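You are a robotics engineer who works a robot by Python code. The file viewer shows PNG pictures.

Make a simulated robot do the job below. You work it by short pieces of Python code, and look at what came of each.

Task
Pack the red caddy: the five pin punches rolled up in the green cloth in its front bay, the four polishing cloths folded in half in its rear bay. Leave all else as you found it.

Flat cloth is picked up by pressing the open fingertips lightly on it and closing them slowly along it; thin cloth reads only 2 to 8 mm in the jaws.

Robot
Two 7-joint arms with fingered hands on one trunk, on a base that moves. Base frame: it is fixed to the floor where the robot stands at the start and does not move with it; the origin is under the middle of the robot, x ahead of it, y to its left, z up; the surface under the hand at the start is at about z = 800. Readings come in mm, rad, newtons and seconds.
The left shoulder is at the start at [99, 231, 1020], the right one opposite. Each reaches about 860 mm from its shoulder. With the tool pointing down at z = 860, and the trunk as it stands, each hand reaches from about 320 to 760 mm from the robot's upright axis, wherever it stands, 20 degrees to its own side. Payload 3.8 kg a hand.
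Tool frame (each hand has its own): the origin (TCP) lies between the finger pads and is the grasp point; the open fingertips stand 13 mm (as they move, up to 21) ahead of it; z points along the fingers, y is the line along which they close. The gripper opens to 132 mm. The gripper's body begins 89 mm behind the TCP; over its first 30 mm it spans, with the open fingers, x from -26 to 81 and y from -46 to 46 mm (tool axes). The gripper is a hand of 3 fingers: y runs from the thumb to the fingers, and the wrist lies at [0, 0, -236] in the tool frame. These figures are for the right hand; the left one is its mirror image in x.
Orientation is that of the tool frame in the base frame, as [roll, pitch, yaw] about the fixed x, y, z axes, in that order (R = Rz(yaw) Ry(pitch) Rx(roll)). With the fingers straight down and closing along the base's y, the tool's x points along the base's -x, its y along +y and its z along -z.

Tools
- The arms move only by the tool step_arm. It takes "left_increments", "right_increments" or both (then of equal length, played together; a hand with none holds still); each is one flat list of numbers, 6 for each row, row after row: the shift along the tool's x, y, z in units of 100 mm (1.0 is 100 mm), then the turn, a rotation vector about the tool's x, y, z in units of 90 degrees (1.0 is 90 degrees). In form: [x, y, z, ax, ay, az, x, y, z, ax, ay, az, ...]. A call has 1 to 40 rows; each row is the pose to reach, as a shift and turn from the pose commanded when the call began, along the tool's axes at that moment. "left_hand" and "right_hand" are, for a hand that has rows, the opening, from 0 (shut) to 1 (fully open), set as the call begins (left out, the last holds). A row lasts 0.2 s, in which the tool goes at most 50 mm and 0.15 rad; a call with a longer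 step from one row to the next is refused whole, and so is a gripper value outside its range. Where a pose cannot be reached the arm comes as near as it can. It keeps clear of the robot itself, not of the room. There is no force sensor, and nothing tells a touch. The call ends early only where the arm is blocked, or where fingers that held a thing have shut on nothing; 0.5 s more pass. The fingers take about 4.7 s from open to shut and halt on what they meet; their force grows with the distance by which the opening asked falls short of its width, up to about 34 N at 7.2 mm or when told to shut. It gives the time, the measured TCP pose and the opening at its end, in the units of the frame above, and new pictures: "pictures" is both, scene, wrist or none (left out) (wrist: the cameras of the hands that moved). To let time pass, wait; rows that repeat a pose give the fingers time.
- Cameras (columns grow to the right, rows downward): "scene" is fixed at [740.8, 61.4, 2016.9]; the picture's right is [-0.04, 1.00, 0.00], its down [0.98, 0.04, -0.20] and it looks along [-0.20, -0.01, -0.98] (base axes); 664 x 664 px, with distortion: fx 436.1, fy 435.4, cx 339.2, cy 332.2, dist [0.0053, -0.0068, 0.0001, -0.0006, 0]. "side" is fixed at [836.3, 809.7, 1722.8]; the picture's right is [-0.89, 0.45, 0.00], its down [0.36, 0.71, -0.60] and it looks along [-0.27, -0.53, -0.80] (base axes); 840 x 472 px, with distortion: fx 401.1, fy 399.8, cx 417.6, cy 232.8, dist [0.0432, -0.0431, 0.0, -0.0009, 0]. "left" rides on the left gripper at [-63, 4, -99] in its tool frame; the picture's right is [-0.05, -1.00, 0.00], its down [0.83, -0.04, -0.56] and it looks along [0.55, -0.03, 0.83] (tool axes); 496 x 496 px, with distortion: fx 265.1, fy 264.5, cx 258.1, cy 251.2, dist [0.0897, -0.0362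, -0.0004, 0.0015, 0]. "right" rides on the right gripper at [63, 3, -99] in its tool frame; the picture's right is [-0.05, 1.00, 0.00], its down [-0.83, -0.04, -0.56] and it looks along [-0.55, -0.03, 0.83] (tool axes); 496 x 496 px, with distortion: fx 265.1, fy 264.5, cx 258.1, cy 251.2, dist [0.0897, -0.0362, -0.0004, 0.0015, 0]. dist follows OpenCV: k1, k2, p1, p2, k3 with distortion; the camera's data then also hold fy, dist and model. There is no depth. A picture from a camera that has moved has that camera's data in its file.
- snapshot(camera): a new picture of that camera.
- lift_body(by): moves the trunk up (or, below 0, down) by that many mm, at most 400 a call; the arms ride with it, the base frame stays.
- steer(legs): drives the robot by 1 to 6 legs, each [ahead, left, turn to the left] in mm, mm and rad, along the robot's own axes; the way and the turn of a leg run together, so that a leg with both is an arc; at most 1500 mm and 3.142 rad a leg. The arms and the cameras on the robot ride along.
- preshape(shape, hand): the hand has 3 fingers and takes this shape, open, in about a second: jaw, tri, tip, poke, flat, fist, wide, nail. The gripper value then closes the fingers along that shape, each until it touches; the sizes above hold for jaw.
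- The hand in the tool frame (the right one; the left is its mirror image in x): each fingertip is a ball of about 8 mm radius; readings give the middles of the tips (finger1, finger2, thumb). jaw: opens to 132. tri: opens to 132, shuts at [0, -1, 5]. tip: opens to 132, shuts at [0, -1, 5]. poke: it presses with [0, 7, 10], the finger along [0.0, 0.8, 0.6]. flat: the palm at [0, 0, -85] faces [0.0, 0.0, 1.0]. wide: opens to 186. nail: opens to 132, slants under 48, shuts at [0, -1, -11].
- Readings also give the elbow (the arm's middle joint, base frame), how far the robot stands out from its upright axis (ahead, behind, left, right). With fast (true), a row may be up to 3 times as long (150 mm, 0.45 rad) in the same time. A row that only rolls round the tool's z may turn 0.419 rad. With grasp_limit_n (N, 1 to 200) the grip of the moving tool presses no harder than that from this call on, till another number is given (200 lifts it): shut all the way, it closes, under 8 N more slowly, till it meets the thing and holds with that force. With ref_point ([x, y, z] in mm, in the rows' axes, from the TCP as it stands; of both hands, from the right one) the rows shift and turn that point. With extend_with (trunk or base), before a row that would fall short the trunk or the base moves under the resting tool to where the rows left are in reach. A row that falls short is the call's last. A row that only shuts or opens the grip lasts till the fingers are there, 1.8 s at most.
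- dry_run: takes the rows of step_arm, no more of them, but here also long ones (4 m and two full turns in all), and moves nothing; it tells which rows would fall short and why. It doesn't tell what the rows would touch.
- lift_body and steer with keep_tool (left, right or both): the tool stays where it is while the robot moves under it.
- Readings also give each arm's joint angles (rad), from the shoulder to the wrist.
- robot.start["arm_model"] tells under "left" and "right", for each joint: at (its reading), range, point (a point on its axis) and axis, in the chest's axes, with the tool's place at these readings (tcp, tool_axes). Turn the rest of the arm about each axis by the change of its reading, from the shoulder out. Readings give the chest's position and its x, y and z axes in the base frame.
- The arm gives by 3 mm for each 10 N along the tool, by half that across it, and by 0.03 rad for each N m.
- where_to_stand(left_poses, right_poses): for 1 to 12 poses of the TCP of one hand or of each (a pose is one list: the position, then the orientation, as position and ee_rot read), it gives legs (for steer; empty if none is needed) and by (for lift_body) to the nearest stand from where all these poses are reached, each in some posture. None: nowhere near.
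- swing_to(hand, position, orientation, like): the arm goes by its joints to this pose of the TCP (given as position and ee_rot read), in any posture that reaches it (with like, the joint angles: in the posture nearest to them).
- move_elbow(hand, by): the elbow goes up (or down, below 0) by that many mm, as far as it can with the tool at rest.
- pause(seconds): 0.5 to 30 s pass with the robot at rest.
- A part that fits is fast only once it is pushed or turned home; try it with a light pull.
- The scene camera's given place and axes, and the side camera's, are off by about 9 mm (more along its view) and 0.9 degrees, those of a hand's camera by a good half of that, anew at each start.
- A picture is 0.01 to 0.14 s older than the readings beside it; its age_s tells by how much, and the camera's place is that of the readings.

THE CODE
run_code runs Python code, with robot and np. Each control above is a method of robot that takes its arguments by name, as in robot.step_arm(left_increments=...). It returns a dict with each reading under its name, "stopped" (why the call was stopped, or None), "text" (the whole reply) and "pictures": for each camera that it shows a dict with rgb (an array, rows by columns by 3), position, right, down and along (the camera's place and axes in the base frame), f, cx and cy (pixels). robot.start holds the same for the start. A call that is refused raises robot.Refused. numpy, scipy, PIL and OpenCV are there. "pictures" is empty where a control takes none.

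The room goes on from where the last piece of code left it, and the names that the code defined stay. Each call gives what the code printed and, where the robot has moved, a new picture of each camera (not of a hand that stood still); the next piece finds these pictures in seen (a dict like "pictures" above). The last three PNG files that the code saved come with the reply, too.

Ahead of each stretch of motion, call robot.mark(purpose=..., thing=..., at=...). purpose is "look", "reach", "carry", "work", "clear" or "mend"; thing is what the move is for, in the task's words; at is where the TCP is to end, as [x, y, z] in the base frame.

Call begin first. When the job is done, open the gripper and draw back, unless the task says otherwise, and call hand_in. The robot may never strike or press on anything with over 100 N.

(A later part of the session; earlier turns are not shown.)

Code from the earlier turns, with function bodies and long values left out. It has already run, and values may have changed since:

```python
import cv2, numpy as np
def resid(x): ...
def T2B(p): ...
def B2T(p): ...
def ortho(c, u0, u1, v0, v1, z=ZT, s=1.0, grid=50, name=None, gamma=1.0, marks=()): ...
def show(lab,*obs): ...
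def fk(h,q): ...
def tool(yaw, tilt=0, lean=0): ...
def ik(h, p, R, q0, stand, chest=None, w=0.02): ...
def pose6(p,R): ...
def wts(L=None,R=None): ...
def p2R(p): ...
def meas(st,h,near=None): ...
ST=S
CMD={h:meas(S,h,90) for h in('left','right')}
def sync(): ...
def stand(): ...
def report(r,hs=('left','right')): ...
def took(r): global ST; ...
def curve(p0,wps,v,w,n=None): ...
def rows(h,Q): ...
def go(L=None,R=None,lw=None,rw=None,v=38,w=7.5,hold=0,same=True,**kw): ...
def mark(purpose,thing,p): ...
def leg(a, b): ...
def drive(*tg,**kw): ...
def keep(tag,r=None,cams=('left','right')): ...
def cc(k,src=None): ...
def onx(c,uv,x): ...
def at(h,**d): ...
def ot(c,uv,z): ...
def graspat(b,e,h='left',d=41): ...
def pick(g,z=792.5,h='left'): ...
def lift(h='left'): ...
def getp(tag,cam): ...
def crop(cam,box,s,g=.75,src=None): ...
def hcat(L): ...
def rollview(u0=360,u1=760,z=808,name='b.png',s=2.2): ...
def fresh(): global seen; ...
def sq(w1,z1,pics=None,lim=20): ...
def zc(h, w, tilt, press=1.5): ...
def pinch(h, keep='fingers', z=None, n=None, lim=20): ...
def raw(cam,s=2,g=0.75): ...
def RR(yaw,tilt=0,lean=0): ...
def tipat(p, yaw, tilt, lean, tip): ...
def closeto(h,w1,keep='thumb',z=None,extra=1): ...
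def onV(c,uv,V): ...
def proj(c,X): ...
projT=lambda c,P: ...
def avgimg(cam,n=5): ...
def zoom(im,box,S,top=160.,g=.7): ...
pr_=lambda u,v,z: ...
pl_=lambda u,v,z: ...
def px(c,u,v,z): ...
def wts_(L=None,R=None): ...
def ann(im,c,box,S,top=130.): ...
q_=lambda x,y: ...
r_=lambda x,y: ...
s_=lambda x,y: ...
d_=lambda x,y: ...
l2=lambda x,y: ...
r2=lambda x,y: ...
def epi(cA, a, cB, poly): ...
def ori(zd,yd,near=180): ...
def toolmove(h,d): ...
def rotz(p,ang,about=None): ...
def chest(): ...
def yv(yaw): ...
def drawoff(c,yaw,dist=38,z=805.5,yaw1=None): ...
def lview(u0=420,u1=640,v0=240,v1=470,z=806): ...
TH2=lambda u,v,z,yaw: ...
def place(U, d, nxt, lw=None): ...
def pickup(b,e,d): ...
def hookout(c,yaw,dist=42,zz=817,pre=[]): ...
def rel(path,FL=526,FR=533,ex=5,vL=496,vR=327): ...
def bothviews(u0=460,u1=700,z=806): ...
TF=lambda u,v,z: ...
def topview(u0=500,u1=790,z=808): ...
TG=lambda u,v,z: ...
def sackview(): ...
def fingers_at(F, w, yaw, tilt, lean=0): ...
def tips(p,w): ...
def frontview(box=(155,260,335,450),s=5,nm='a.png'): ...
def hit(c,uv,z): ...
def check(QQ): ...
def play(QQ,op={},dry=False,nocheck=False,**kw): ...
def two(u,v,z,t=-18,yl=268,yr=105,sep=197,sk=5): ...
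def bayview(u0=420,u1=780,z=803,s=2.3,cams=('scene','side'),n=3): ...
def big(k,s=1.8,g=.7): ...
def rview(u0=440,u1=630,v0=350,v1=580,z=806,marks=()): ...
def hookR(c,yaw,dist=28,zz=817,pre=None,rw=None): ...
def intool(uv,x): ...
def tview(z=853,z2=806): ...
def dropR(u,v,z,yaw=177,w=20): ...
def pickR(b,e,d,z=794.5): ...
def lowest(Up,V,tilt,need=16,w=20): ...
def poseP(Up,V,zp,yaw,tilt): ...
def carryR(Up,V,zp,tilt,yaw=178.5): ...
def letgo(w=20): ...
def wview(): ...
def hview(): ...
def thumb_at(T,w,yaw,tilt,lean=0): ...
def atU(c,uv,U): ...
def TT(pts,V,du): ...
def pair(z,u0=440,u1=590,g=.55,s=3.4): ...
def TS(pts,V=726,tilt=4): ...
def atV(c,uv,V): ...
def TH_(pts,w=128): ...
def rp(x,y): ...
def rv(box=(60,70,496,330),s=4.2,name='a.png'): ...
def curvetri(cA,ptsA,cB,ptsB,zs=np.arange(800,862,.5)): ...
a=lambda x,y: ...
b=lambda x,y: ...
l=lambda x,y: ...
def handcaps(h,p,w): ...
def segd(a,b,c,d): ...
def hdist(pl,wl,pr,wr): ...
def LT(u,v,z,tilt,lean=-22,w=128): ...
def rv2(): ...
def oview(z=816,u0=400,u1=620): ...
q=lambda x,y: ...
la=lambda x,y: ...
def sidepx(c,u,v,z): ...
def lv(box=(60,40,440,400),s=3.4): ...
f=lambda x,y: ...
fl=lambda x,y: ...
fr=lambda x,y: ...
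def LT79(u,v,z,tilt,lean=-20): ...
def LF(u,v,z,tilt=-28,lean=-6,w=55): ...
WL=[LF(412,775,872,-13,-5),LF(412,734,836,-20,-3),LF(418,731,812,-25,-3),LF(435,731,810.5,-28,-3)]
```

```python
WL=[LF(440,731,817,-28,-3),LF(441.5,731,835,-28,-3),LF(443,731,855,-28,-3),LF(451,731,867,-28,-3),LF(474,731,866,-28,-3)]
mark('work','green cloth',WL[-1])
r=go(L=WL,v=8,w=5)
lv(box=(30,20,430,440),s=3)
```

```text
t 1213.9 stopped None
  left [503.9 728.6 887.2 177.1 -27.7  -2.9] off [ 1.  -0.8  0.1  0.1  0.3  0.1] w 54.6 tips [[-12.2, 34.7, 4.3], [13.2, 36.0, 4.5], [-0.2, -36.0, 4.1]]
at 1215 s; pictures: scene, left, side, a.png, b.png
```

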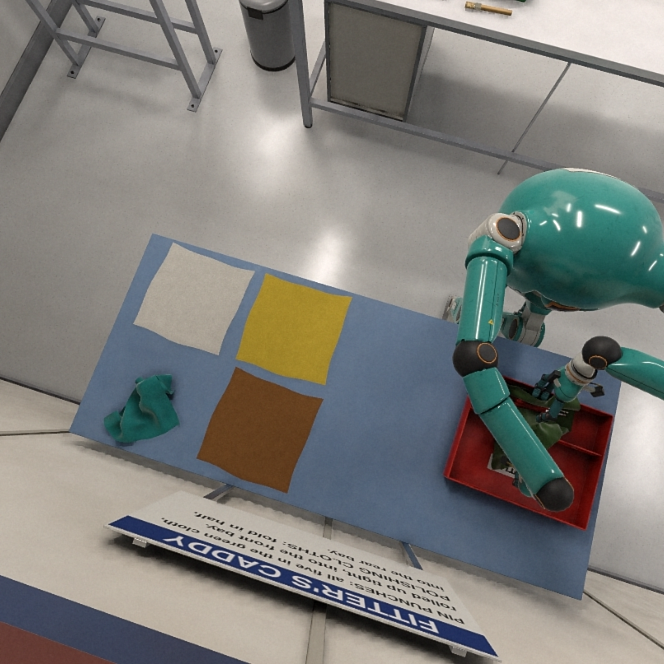

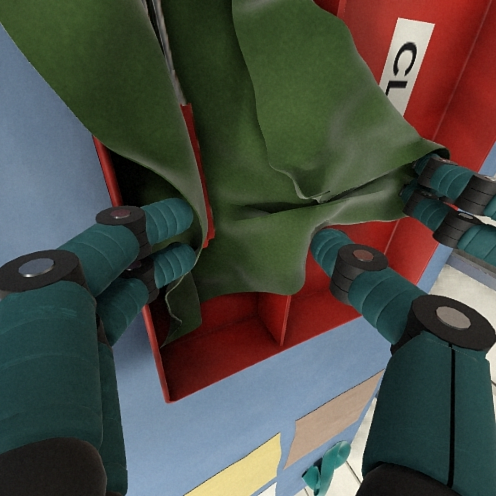

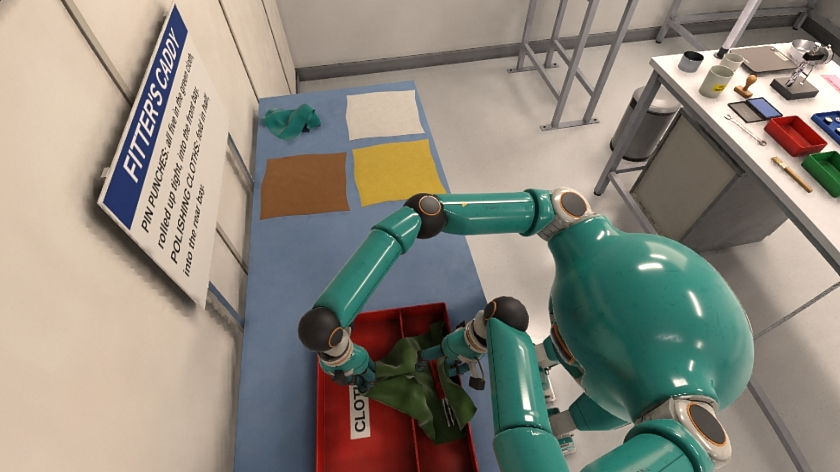

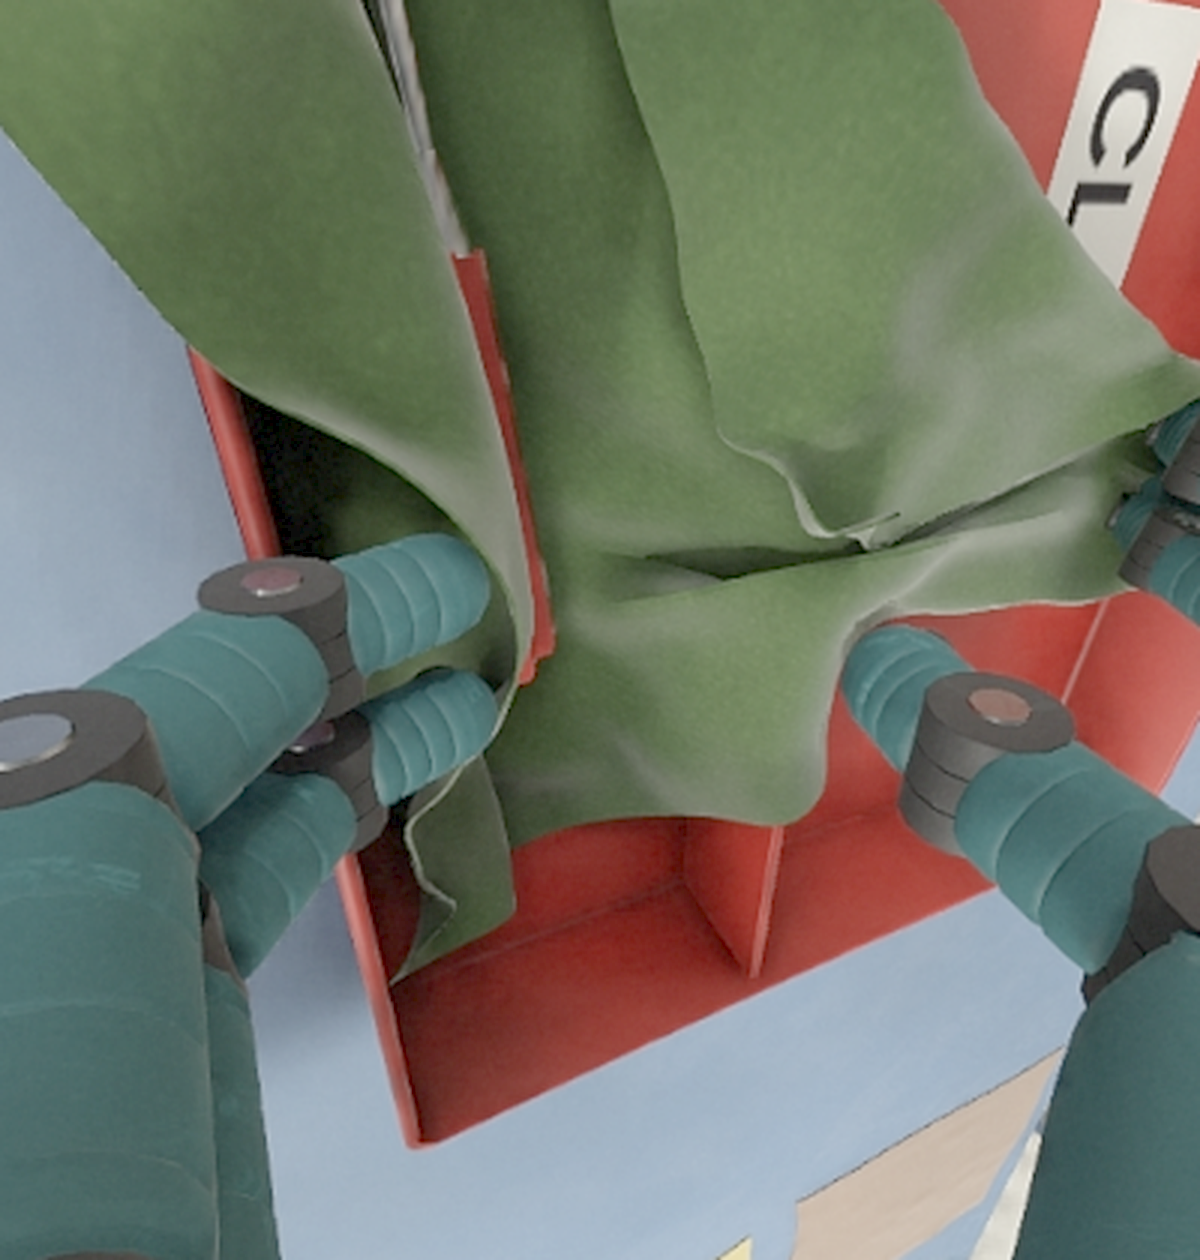

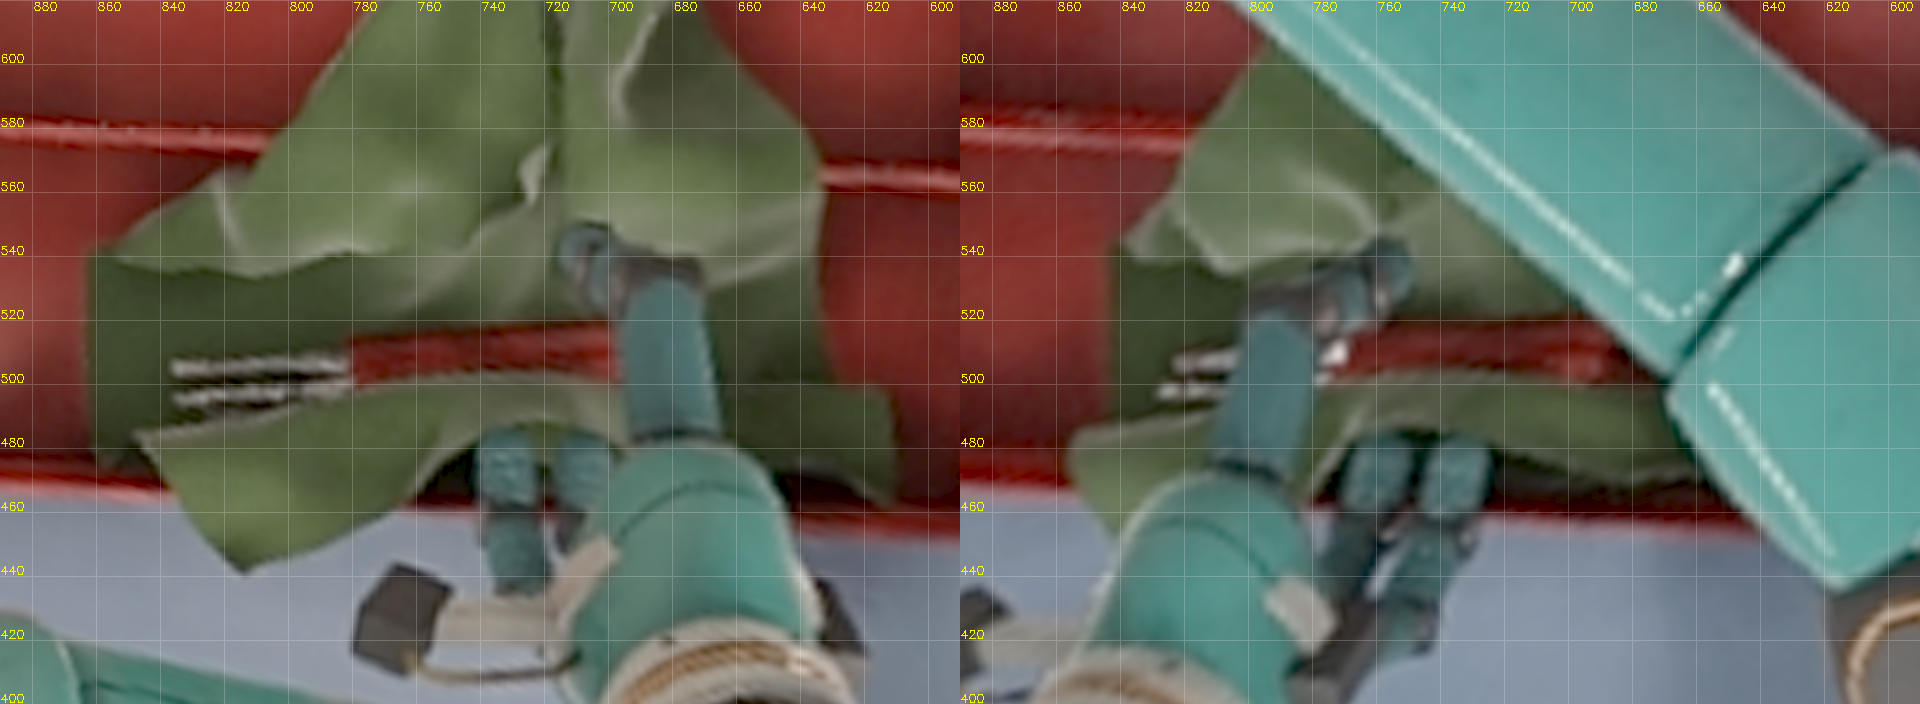

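```python
WL=[LF(488,731,857,-28,-3),LF(508,731,851,-29,-3),LF(527,731,846,-31,-3)]
print(hdist(WL[-1],55,CMD['right'],0))
mark('work','green cloth',WL[-1])
r=go(L=WL,v=8,w=5)
lv(box=(30,20,430,440),s=3)
```

```text
(np.float64(35.1), 7, 2)
t 1216.6 stopped None
  left [555.3 728.2 867.5 177.  -31.   -2.9] off [ 0.5 -1.2 -1.1 -0.   0.   0.1] w 54.6 tips [[-12.2, 34.7, 4.3], [13.2, 36.0, 4.5], [-0.2, -36.0, 4.1]]
at 1217 s; pictures: scene, left, side, a.png, b.png
```

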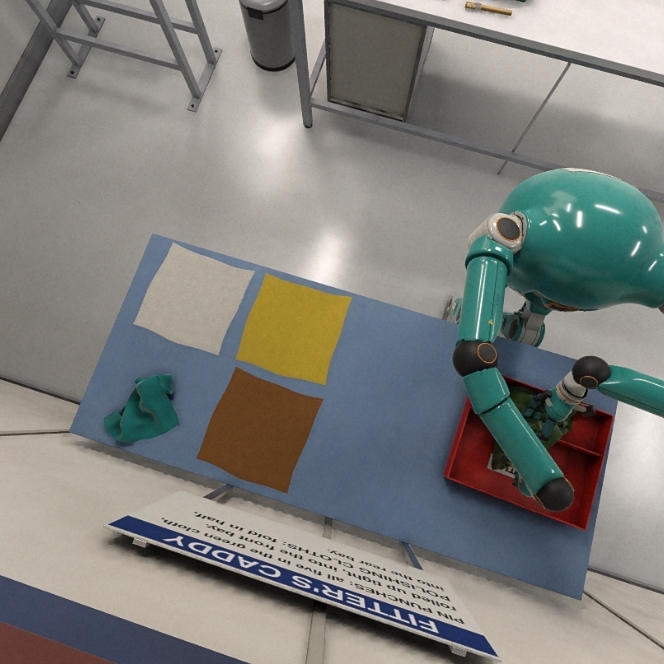

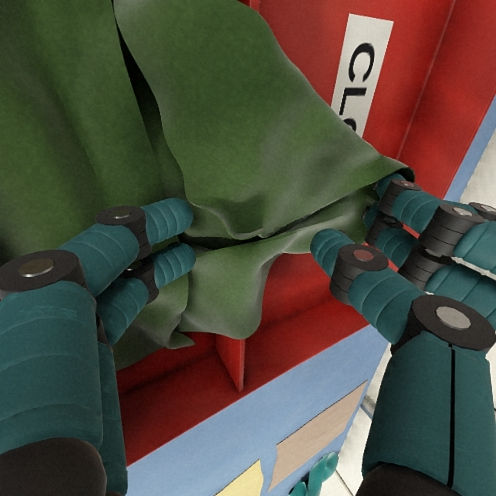

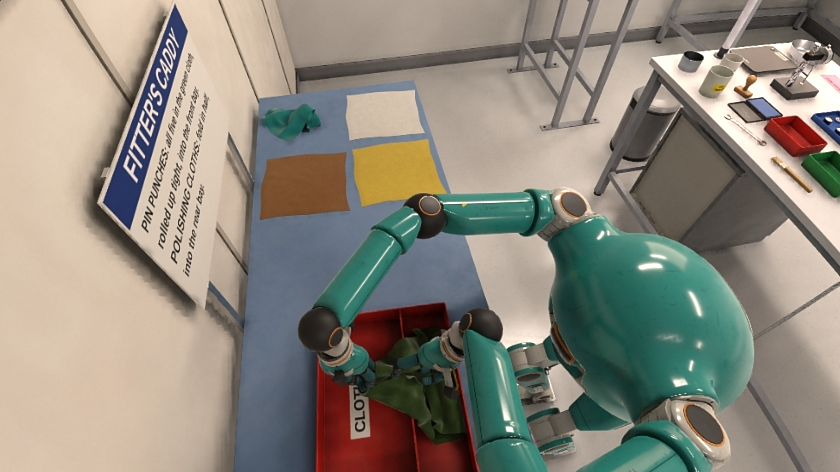

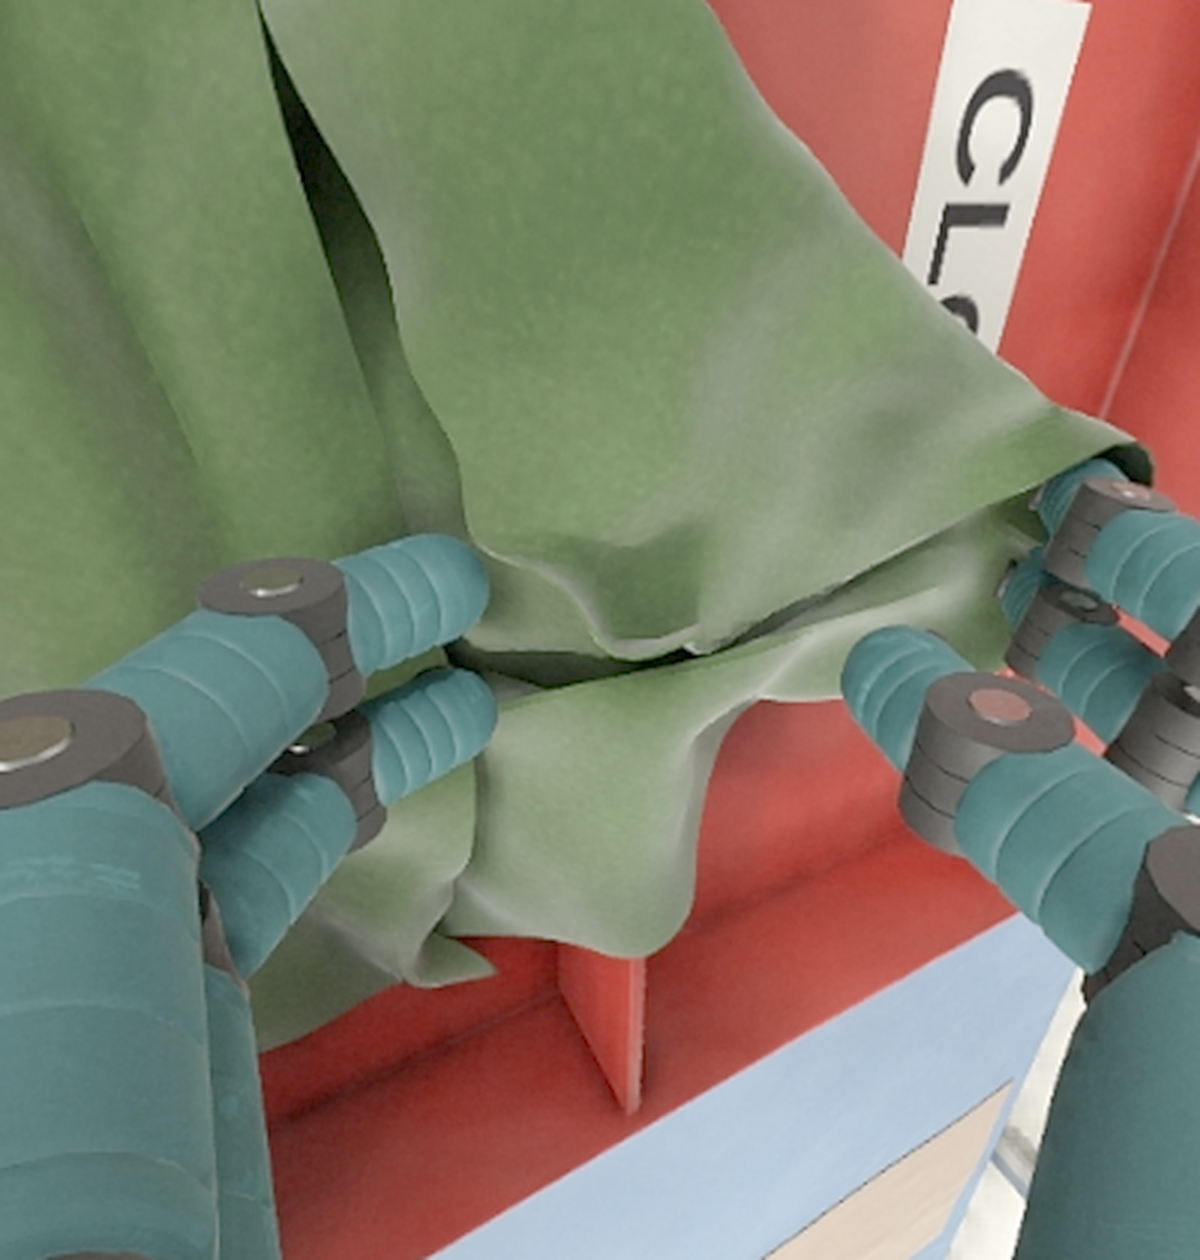

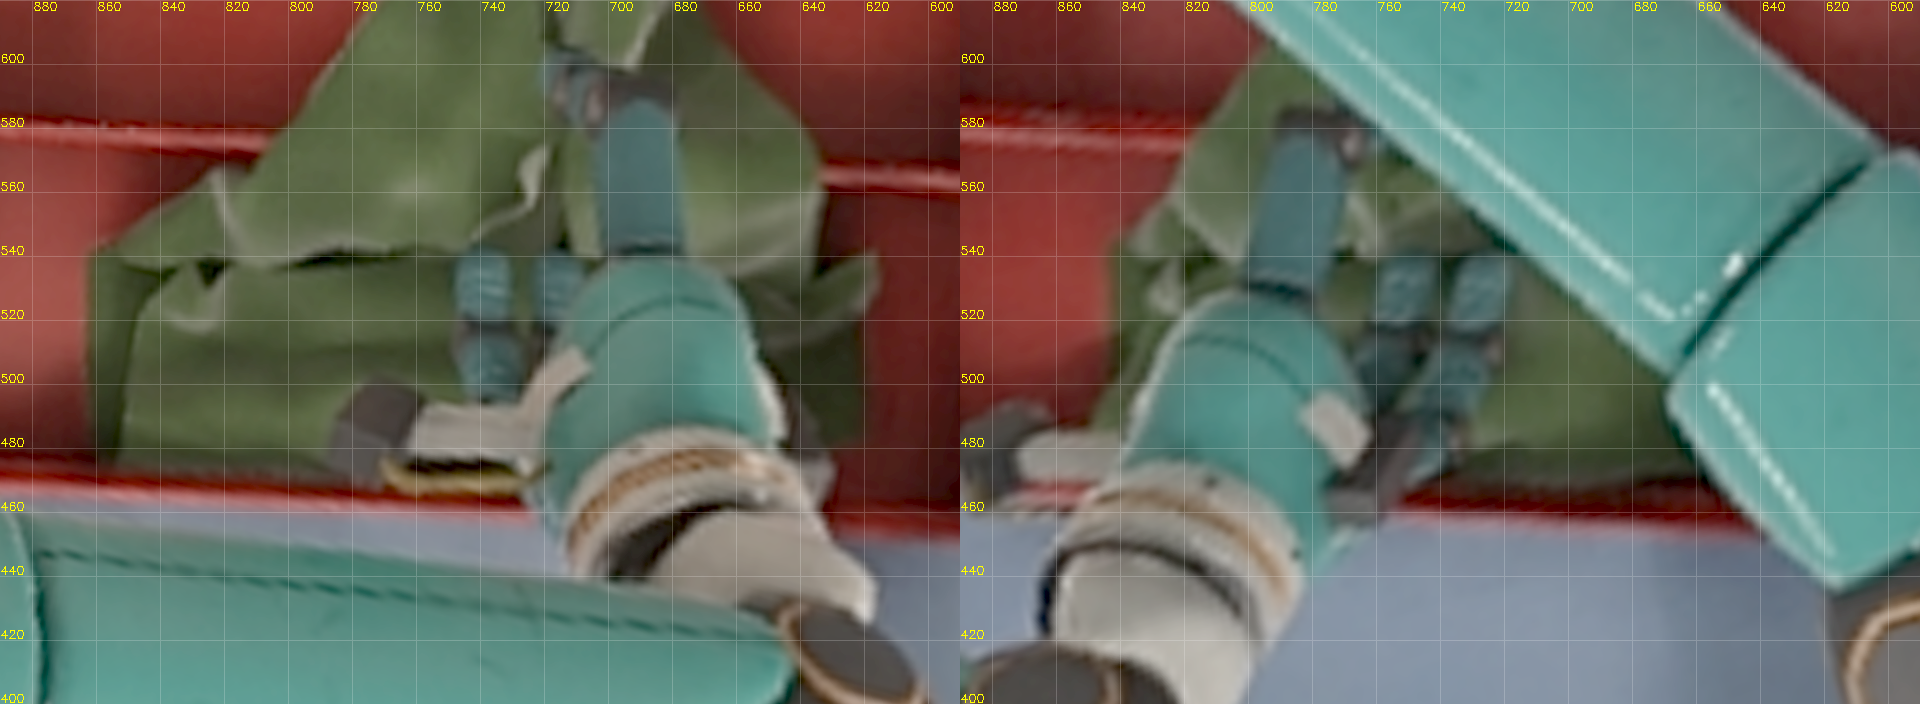

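```python
def LT(u,v,z,tilt,lean=-12,w=128): return thumb_at((u,v,z),w,177,tilt,lean)
WL=[[535,735,892,177,-22,-5],[490,745,905,177,-8,-9],LT(523,748,868,6)]
QL=curve(CMD['left'],WL,12,4,n=14); print([hdist(a_,min(128,55+5.6*i),CMD['right'],0)[0] for i,a_ in enumerate(QL)])
mark('reach','green cloth',WL[-1])
r=play({'left':QL},{'left':128})
lv(box=(150,0,496,440),s=3)
```

```text
[np.float64(37.1), np.float64(38.6), np.float64(41.7), np.float64(44.9), np.float64(50.6), np.float64(58.5), np.float64(66.3), np.float64(72.8), np.float64(77.7), np.float64(83.1), np.float64(89.1), np.float64(94.8), np.float64(98.3), np.float64(98.6)]
t 1219.7 stopped None
  left [452.1 751.2 878.3 177.2   5.9 -12.1] off [ 0.3 -1.3 -0.3  0.2 -0.1 -0.1] w 129.9 tips [[-11.6, 70.7, 5.8], [11.9, 71.8, 5.6], [0.0, -72.9, 4.1]]
at 1220 s; pictures: scene, left, side, a.png, b.png
```

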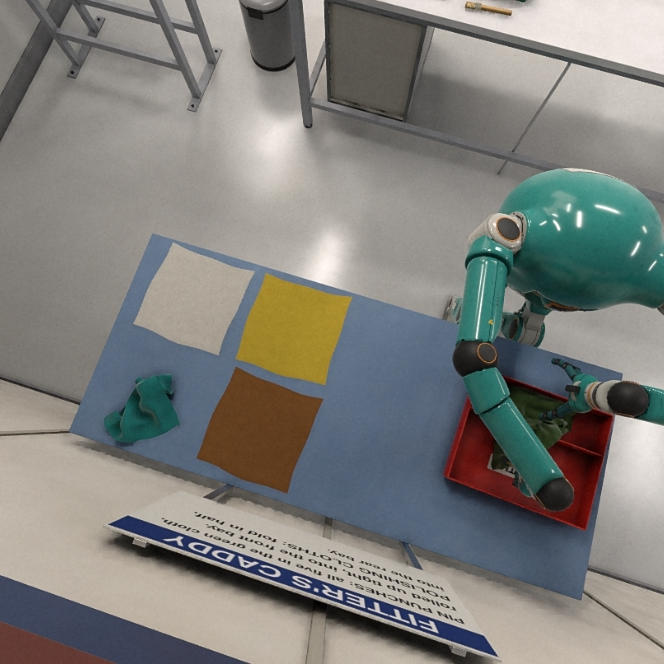

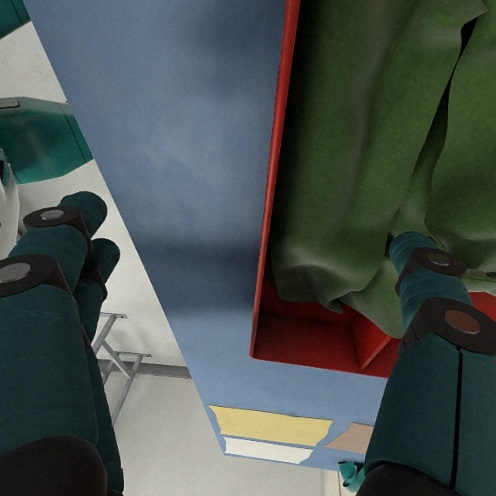

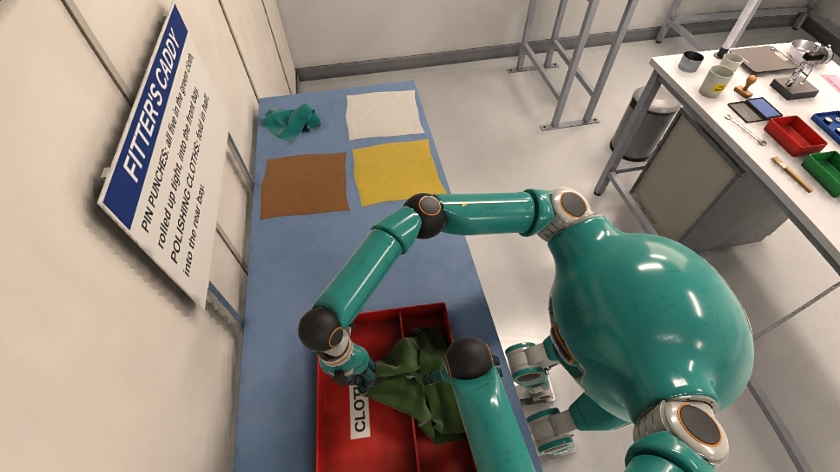

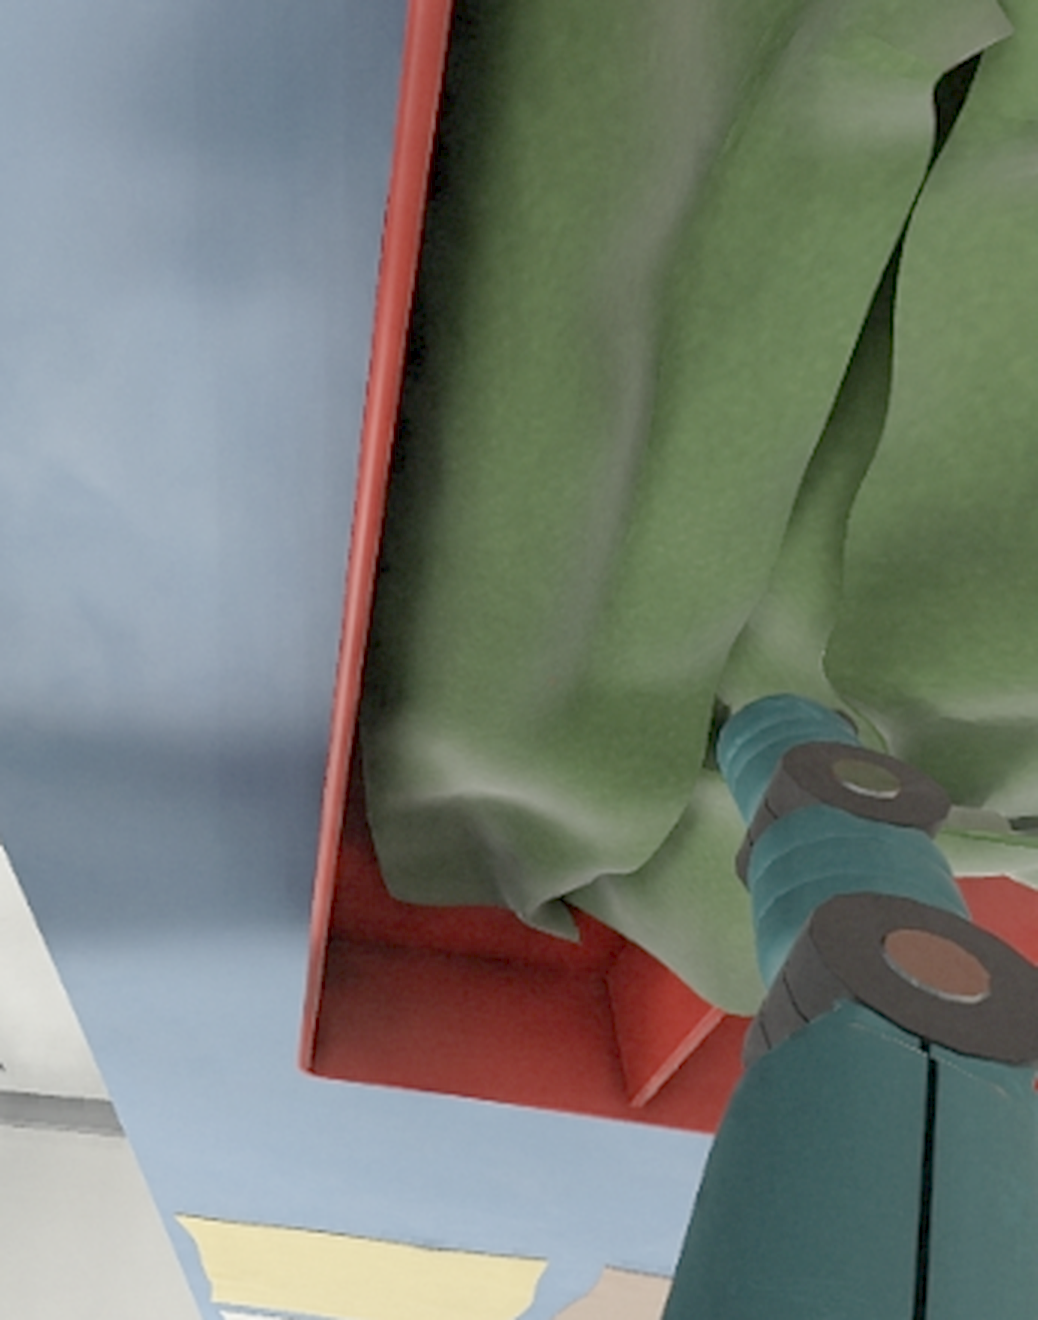

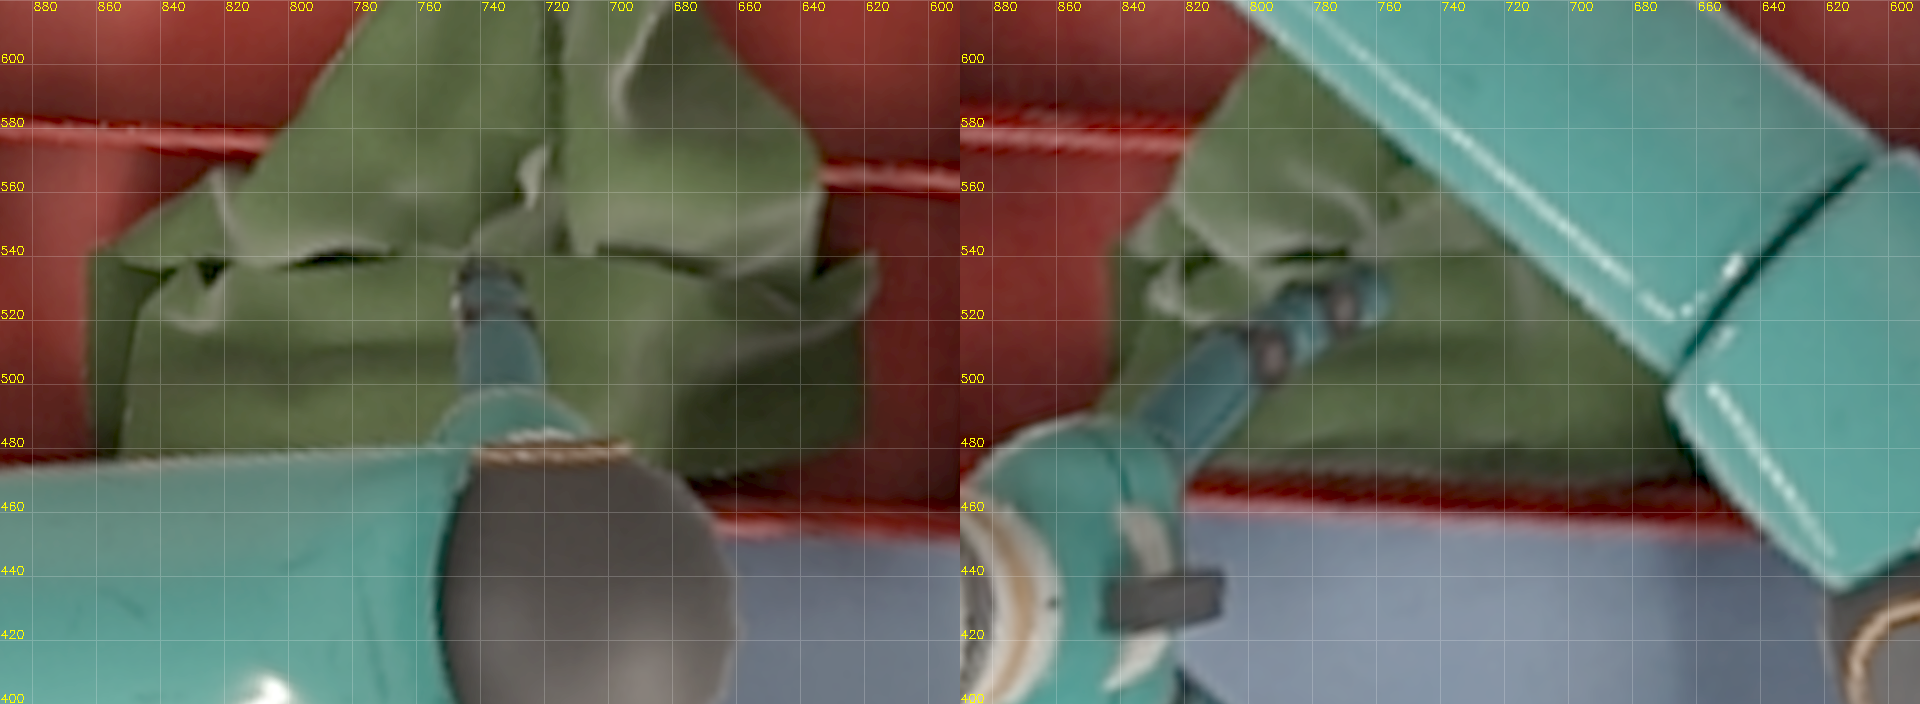

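```python
print(CMD)
fresh()
oview(830,430,720)
```

```text
{'left': array([451.81964067, 752.51749165, 878.6277333 , 177.        ,   6.        , -12.        ]), 'right': array([668., 720., 865., 170.,   8.,   5.])}
at 1220 s; pictures: b.png
```

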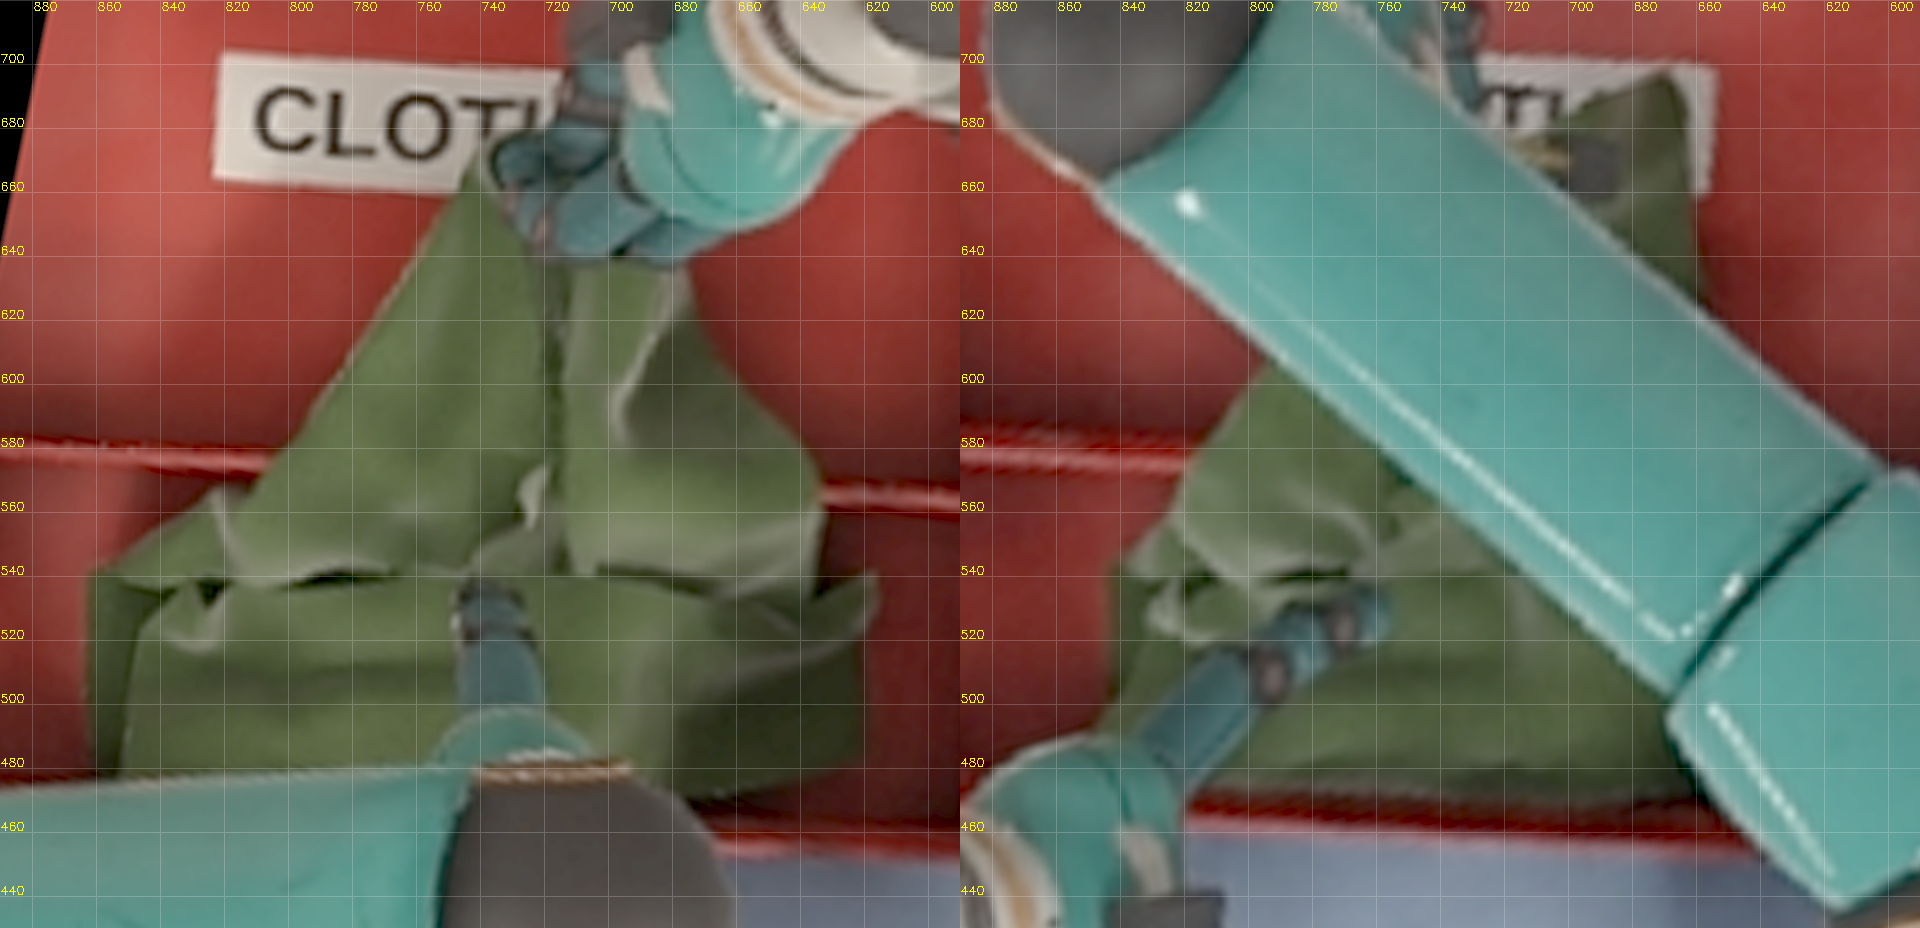

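```python
wview()
```

```text
at 1220 s; pictures: a.png, b.png
```

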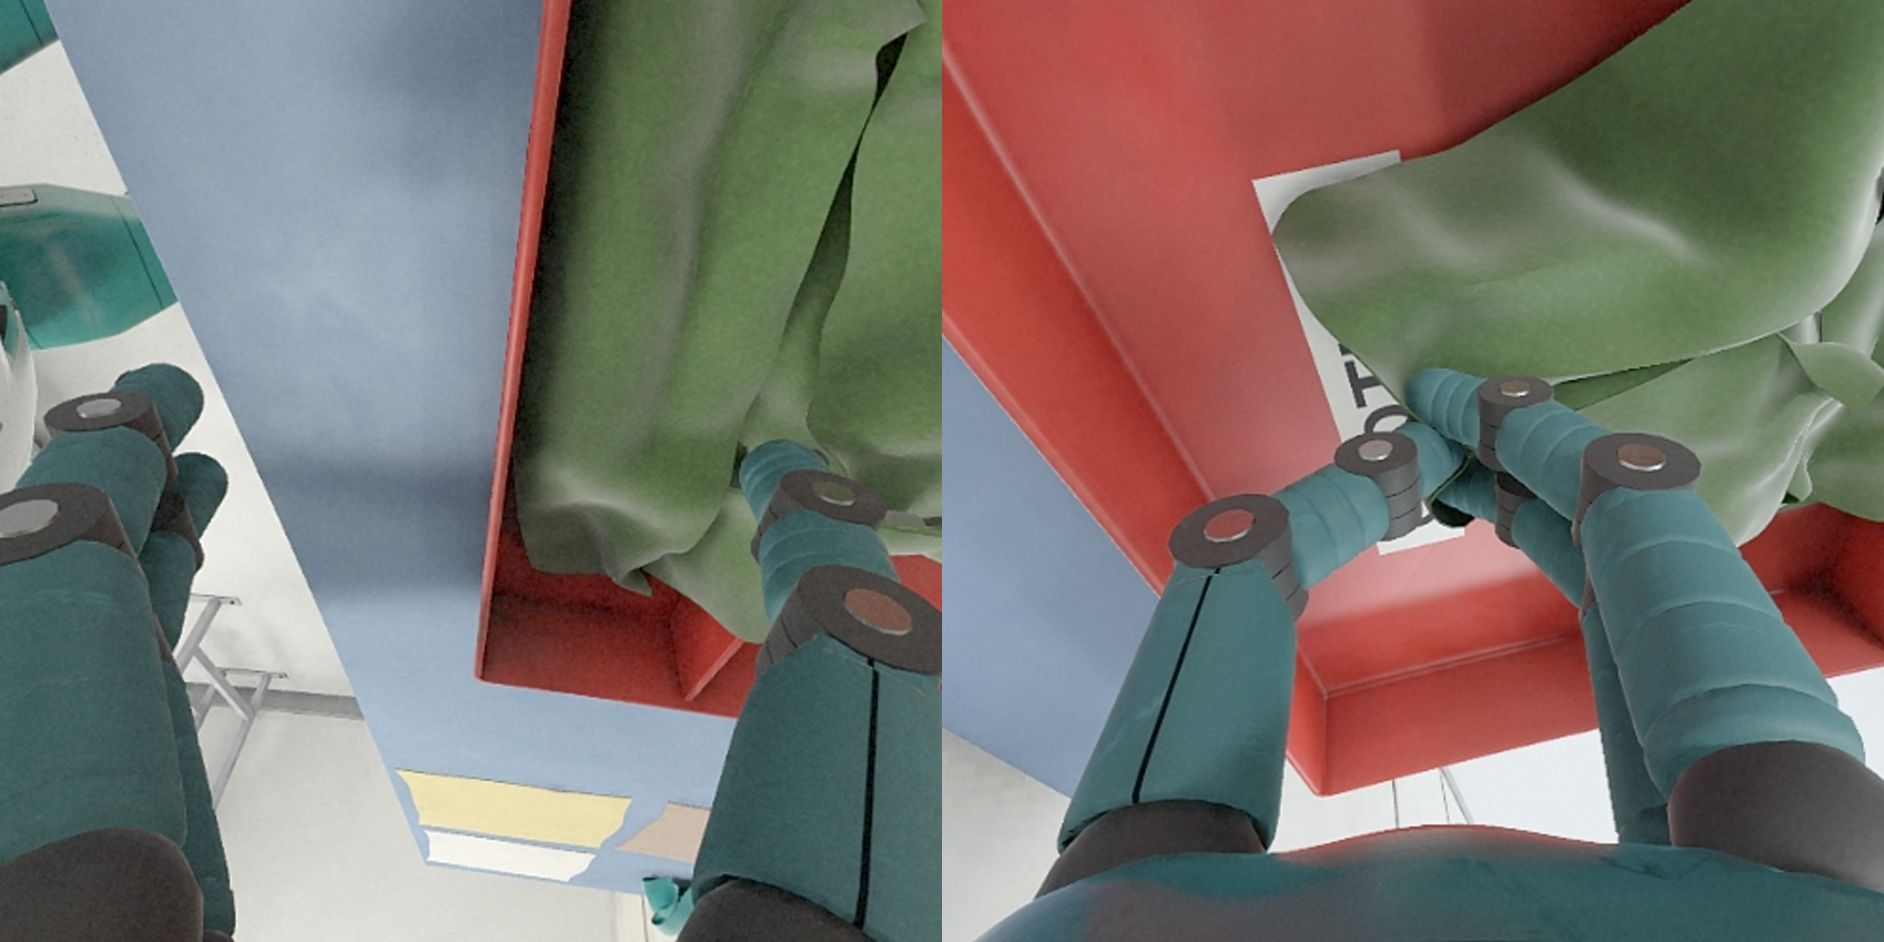

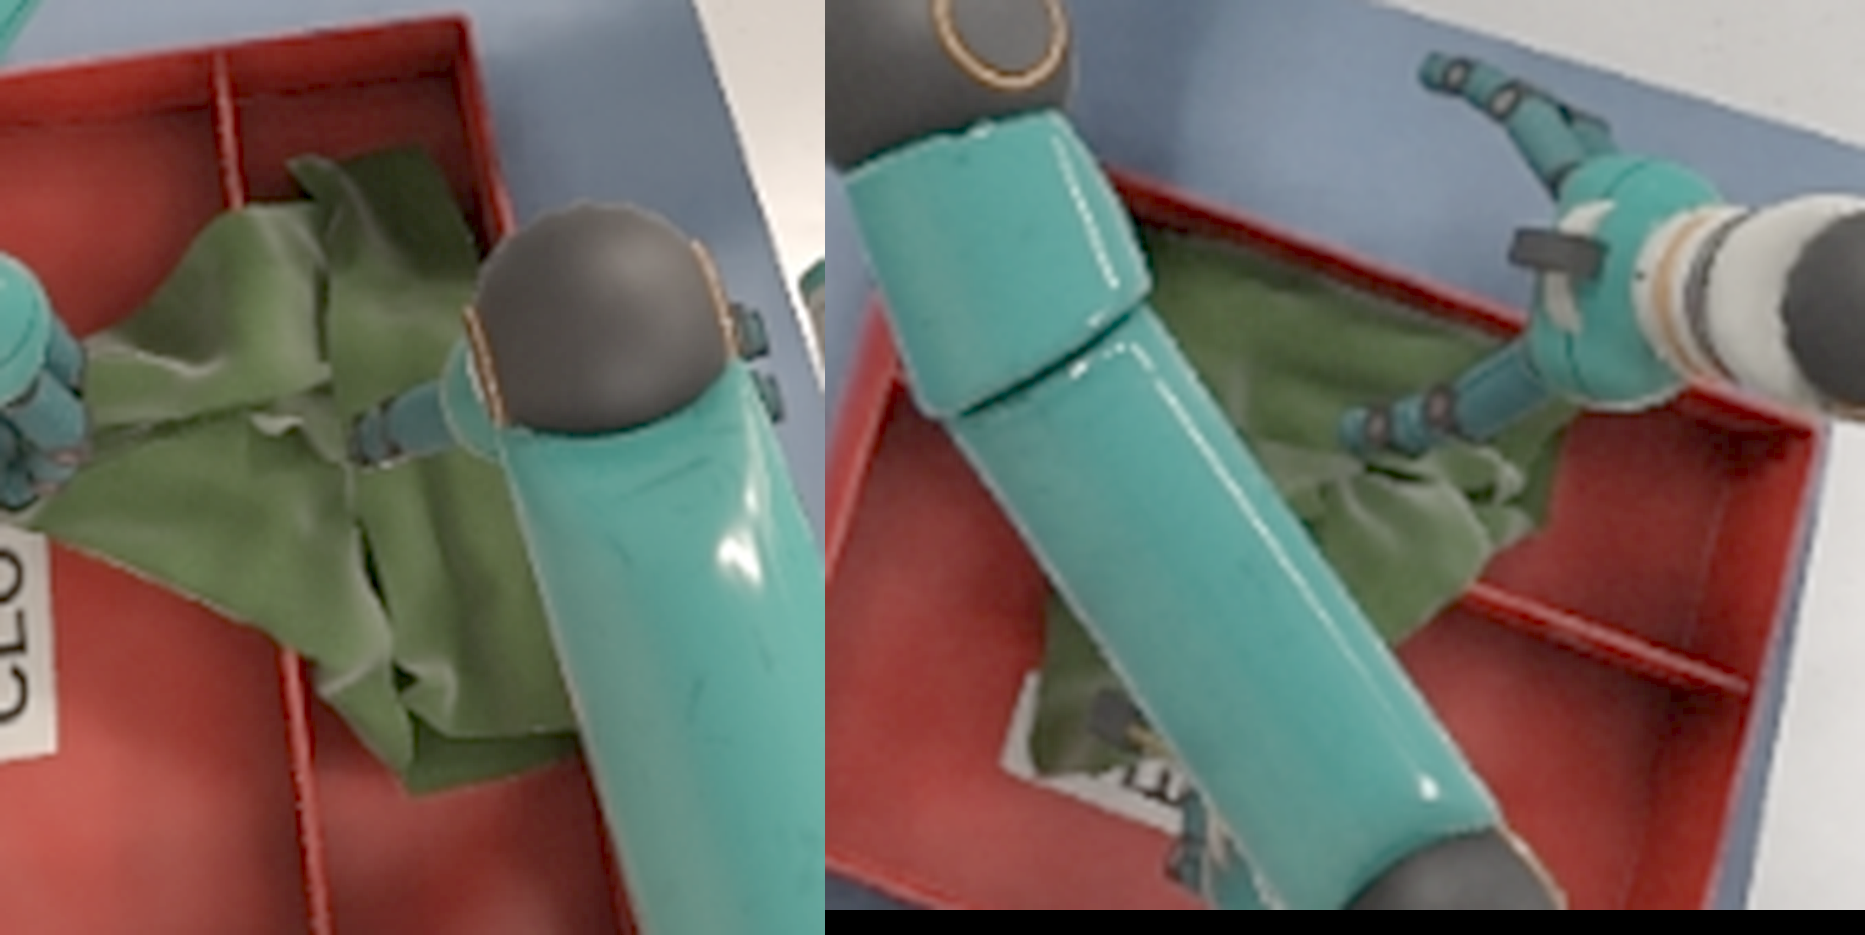

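```python
mark('work','green cloth inner edge',(452,752,826))
Lw=[LT(523,750,840,6),LT(524,750,815,6)]
Rw=[at('right',du=-8),at('right',du=-15)]
print(hdist(Lw[-1],128,Rw[-1],0))
r=go(L=Lw,R=Rw,v=20)
print(meas(ST,'left'))
wview()
```

```text
(np.float64(95.7), 8, 4)
t 1221.2 stopped None
  left [453.2 753.1 825.7 177.2   5.9 -12.1] off [ 0.3 -1.5  0.1  0.2 -0.1 -0.1] w 129.9 tips [[-11.6, 70.7, 5.8], [11.9, 71.8, 5.6], [0.0, -72.9, 4.1]]
  right [654.  718.7 864.6 170.    7.9   5.1] off [ 1.  -1.3 -0.4 -0.  -0.1  0.1] w 0.0 tips [[11.5, -0.2, 4.8], [-12.4, 4.7, 5.4], [-0.1, -2.4, 1.9]]
[453.16041739 753.05663539 825.7        177.22733213   5.93849102 -12.10549229]
at 1221 s; pictures: scene, right, left, side, a.png, b.png
```

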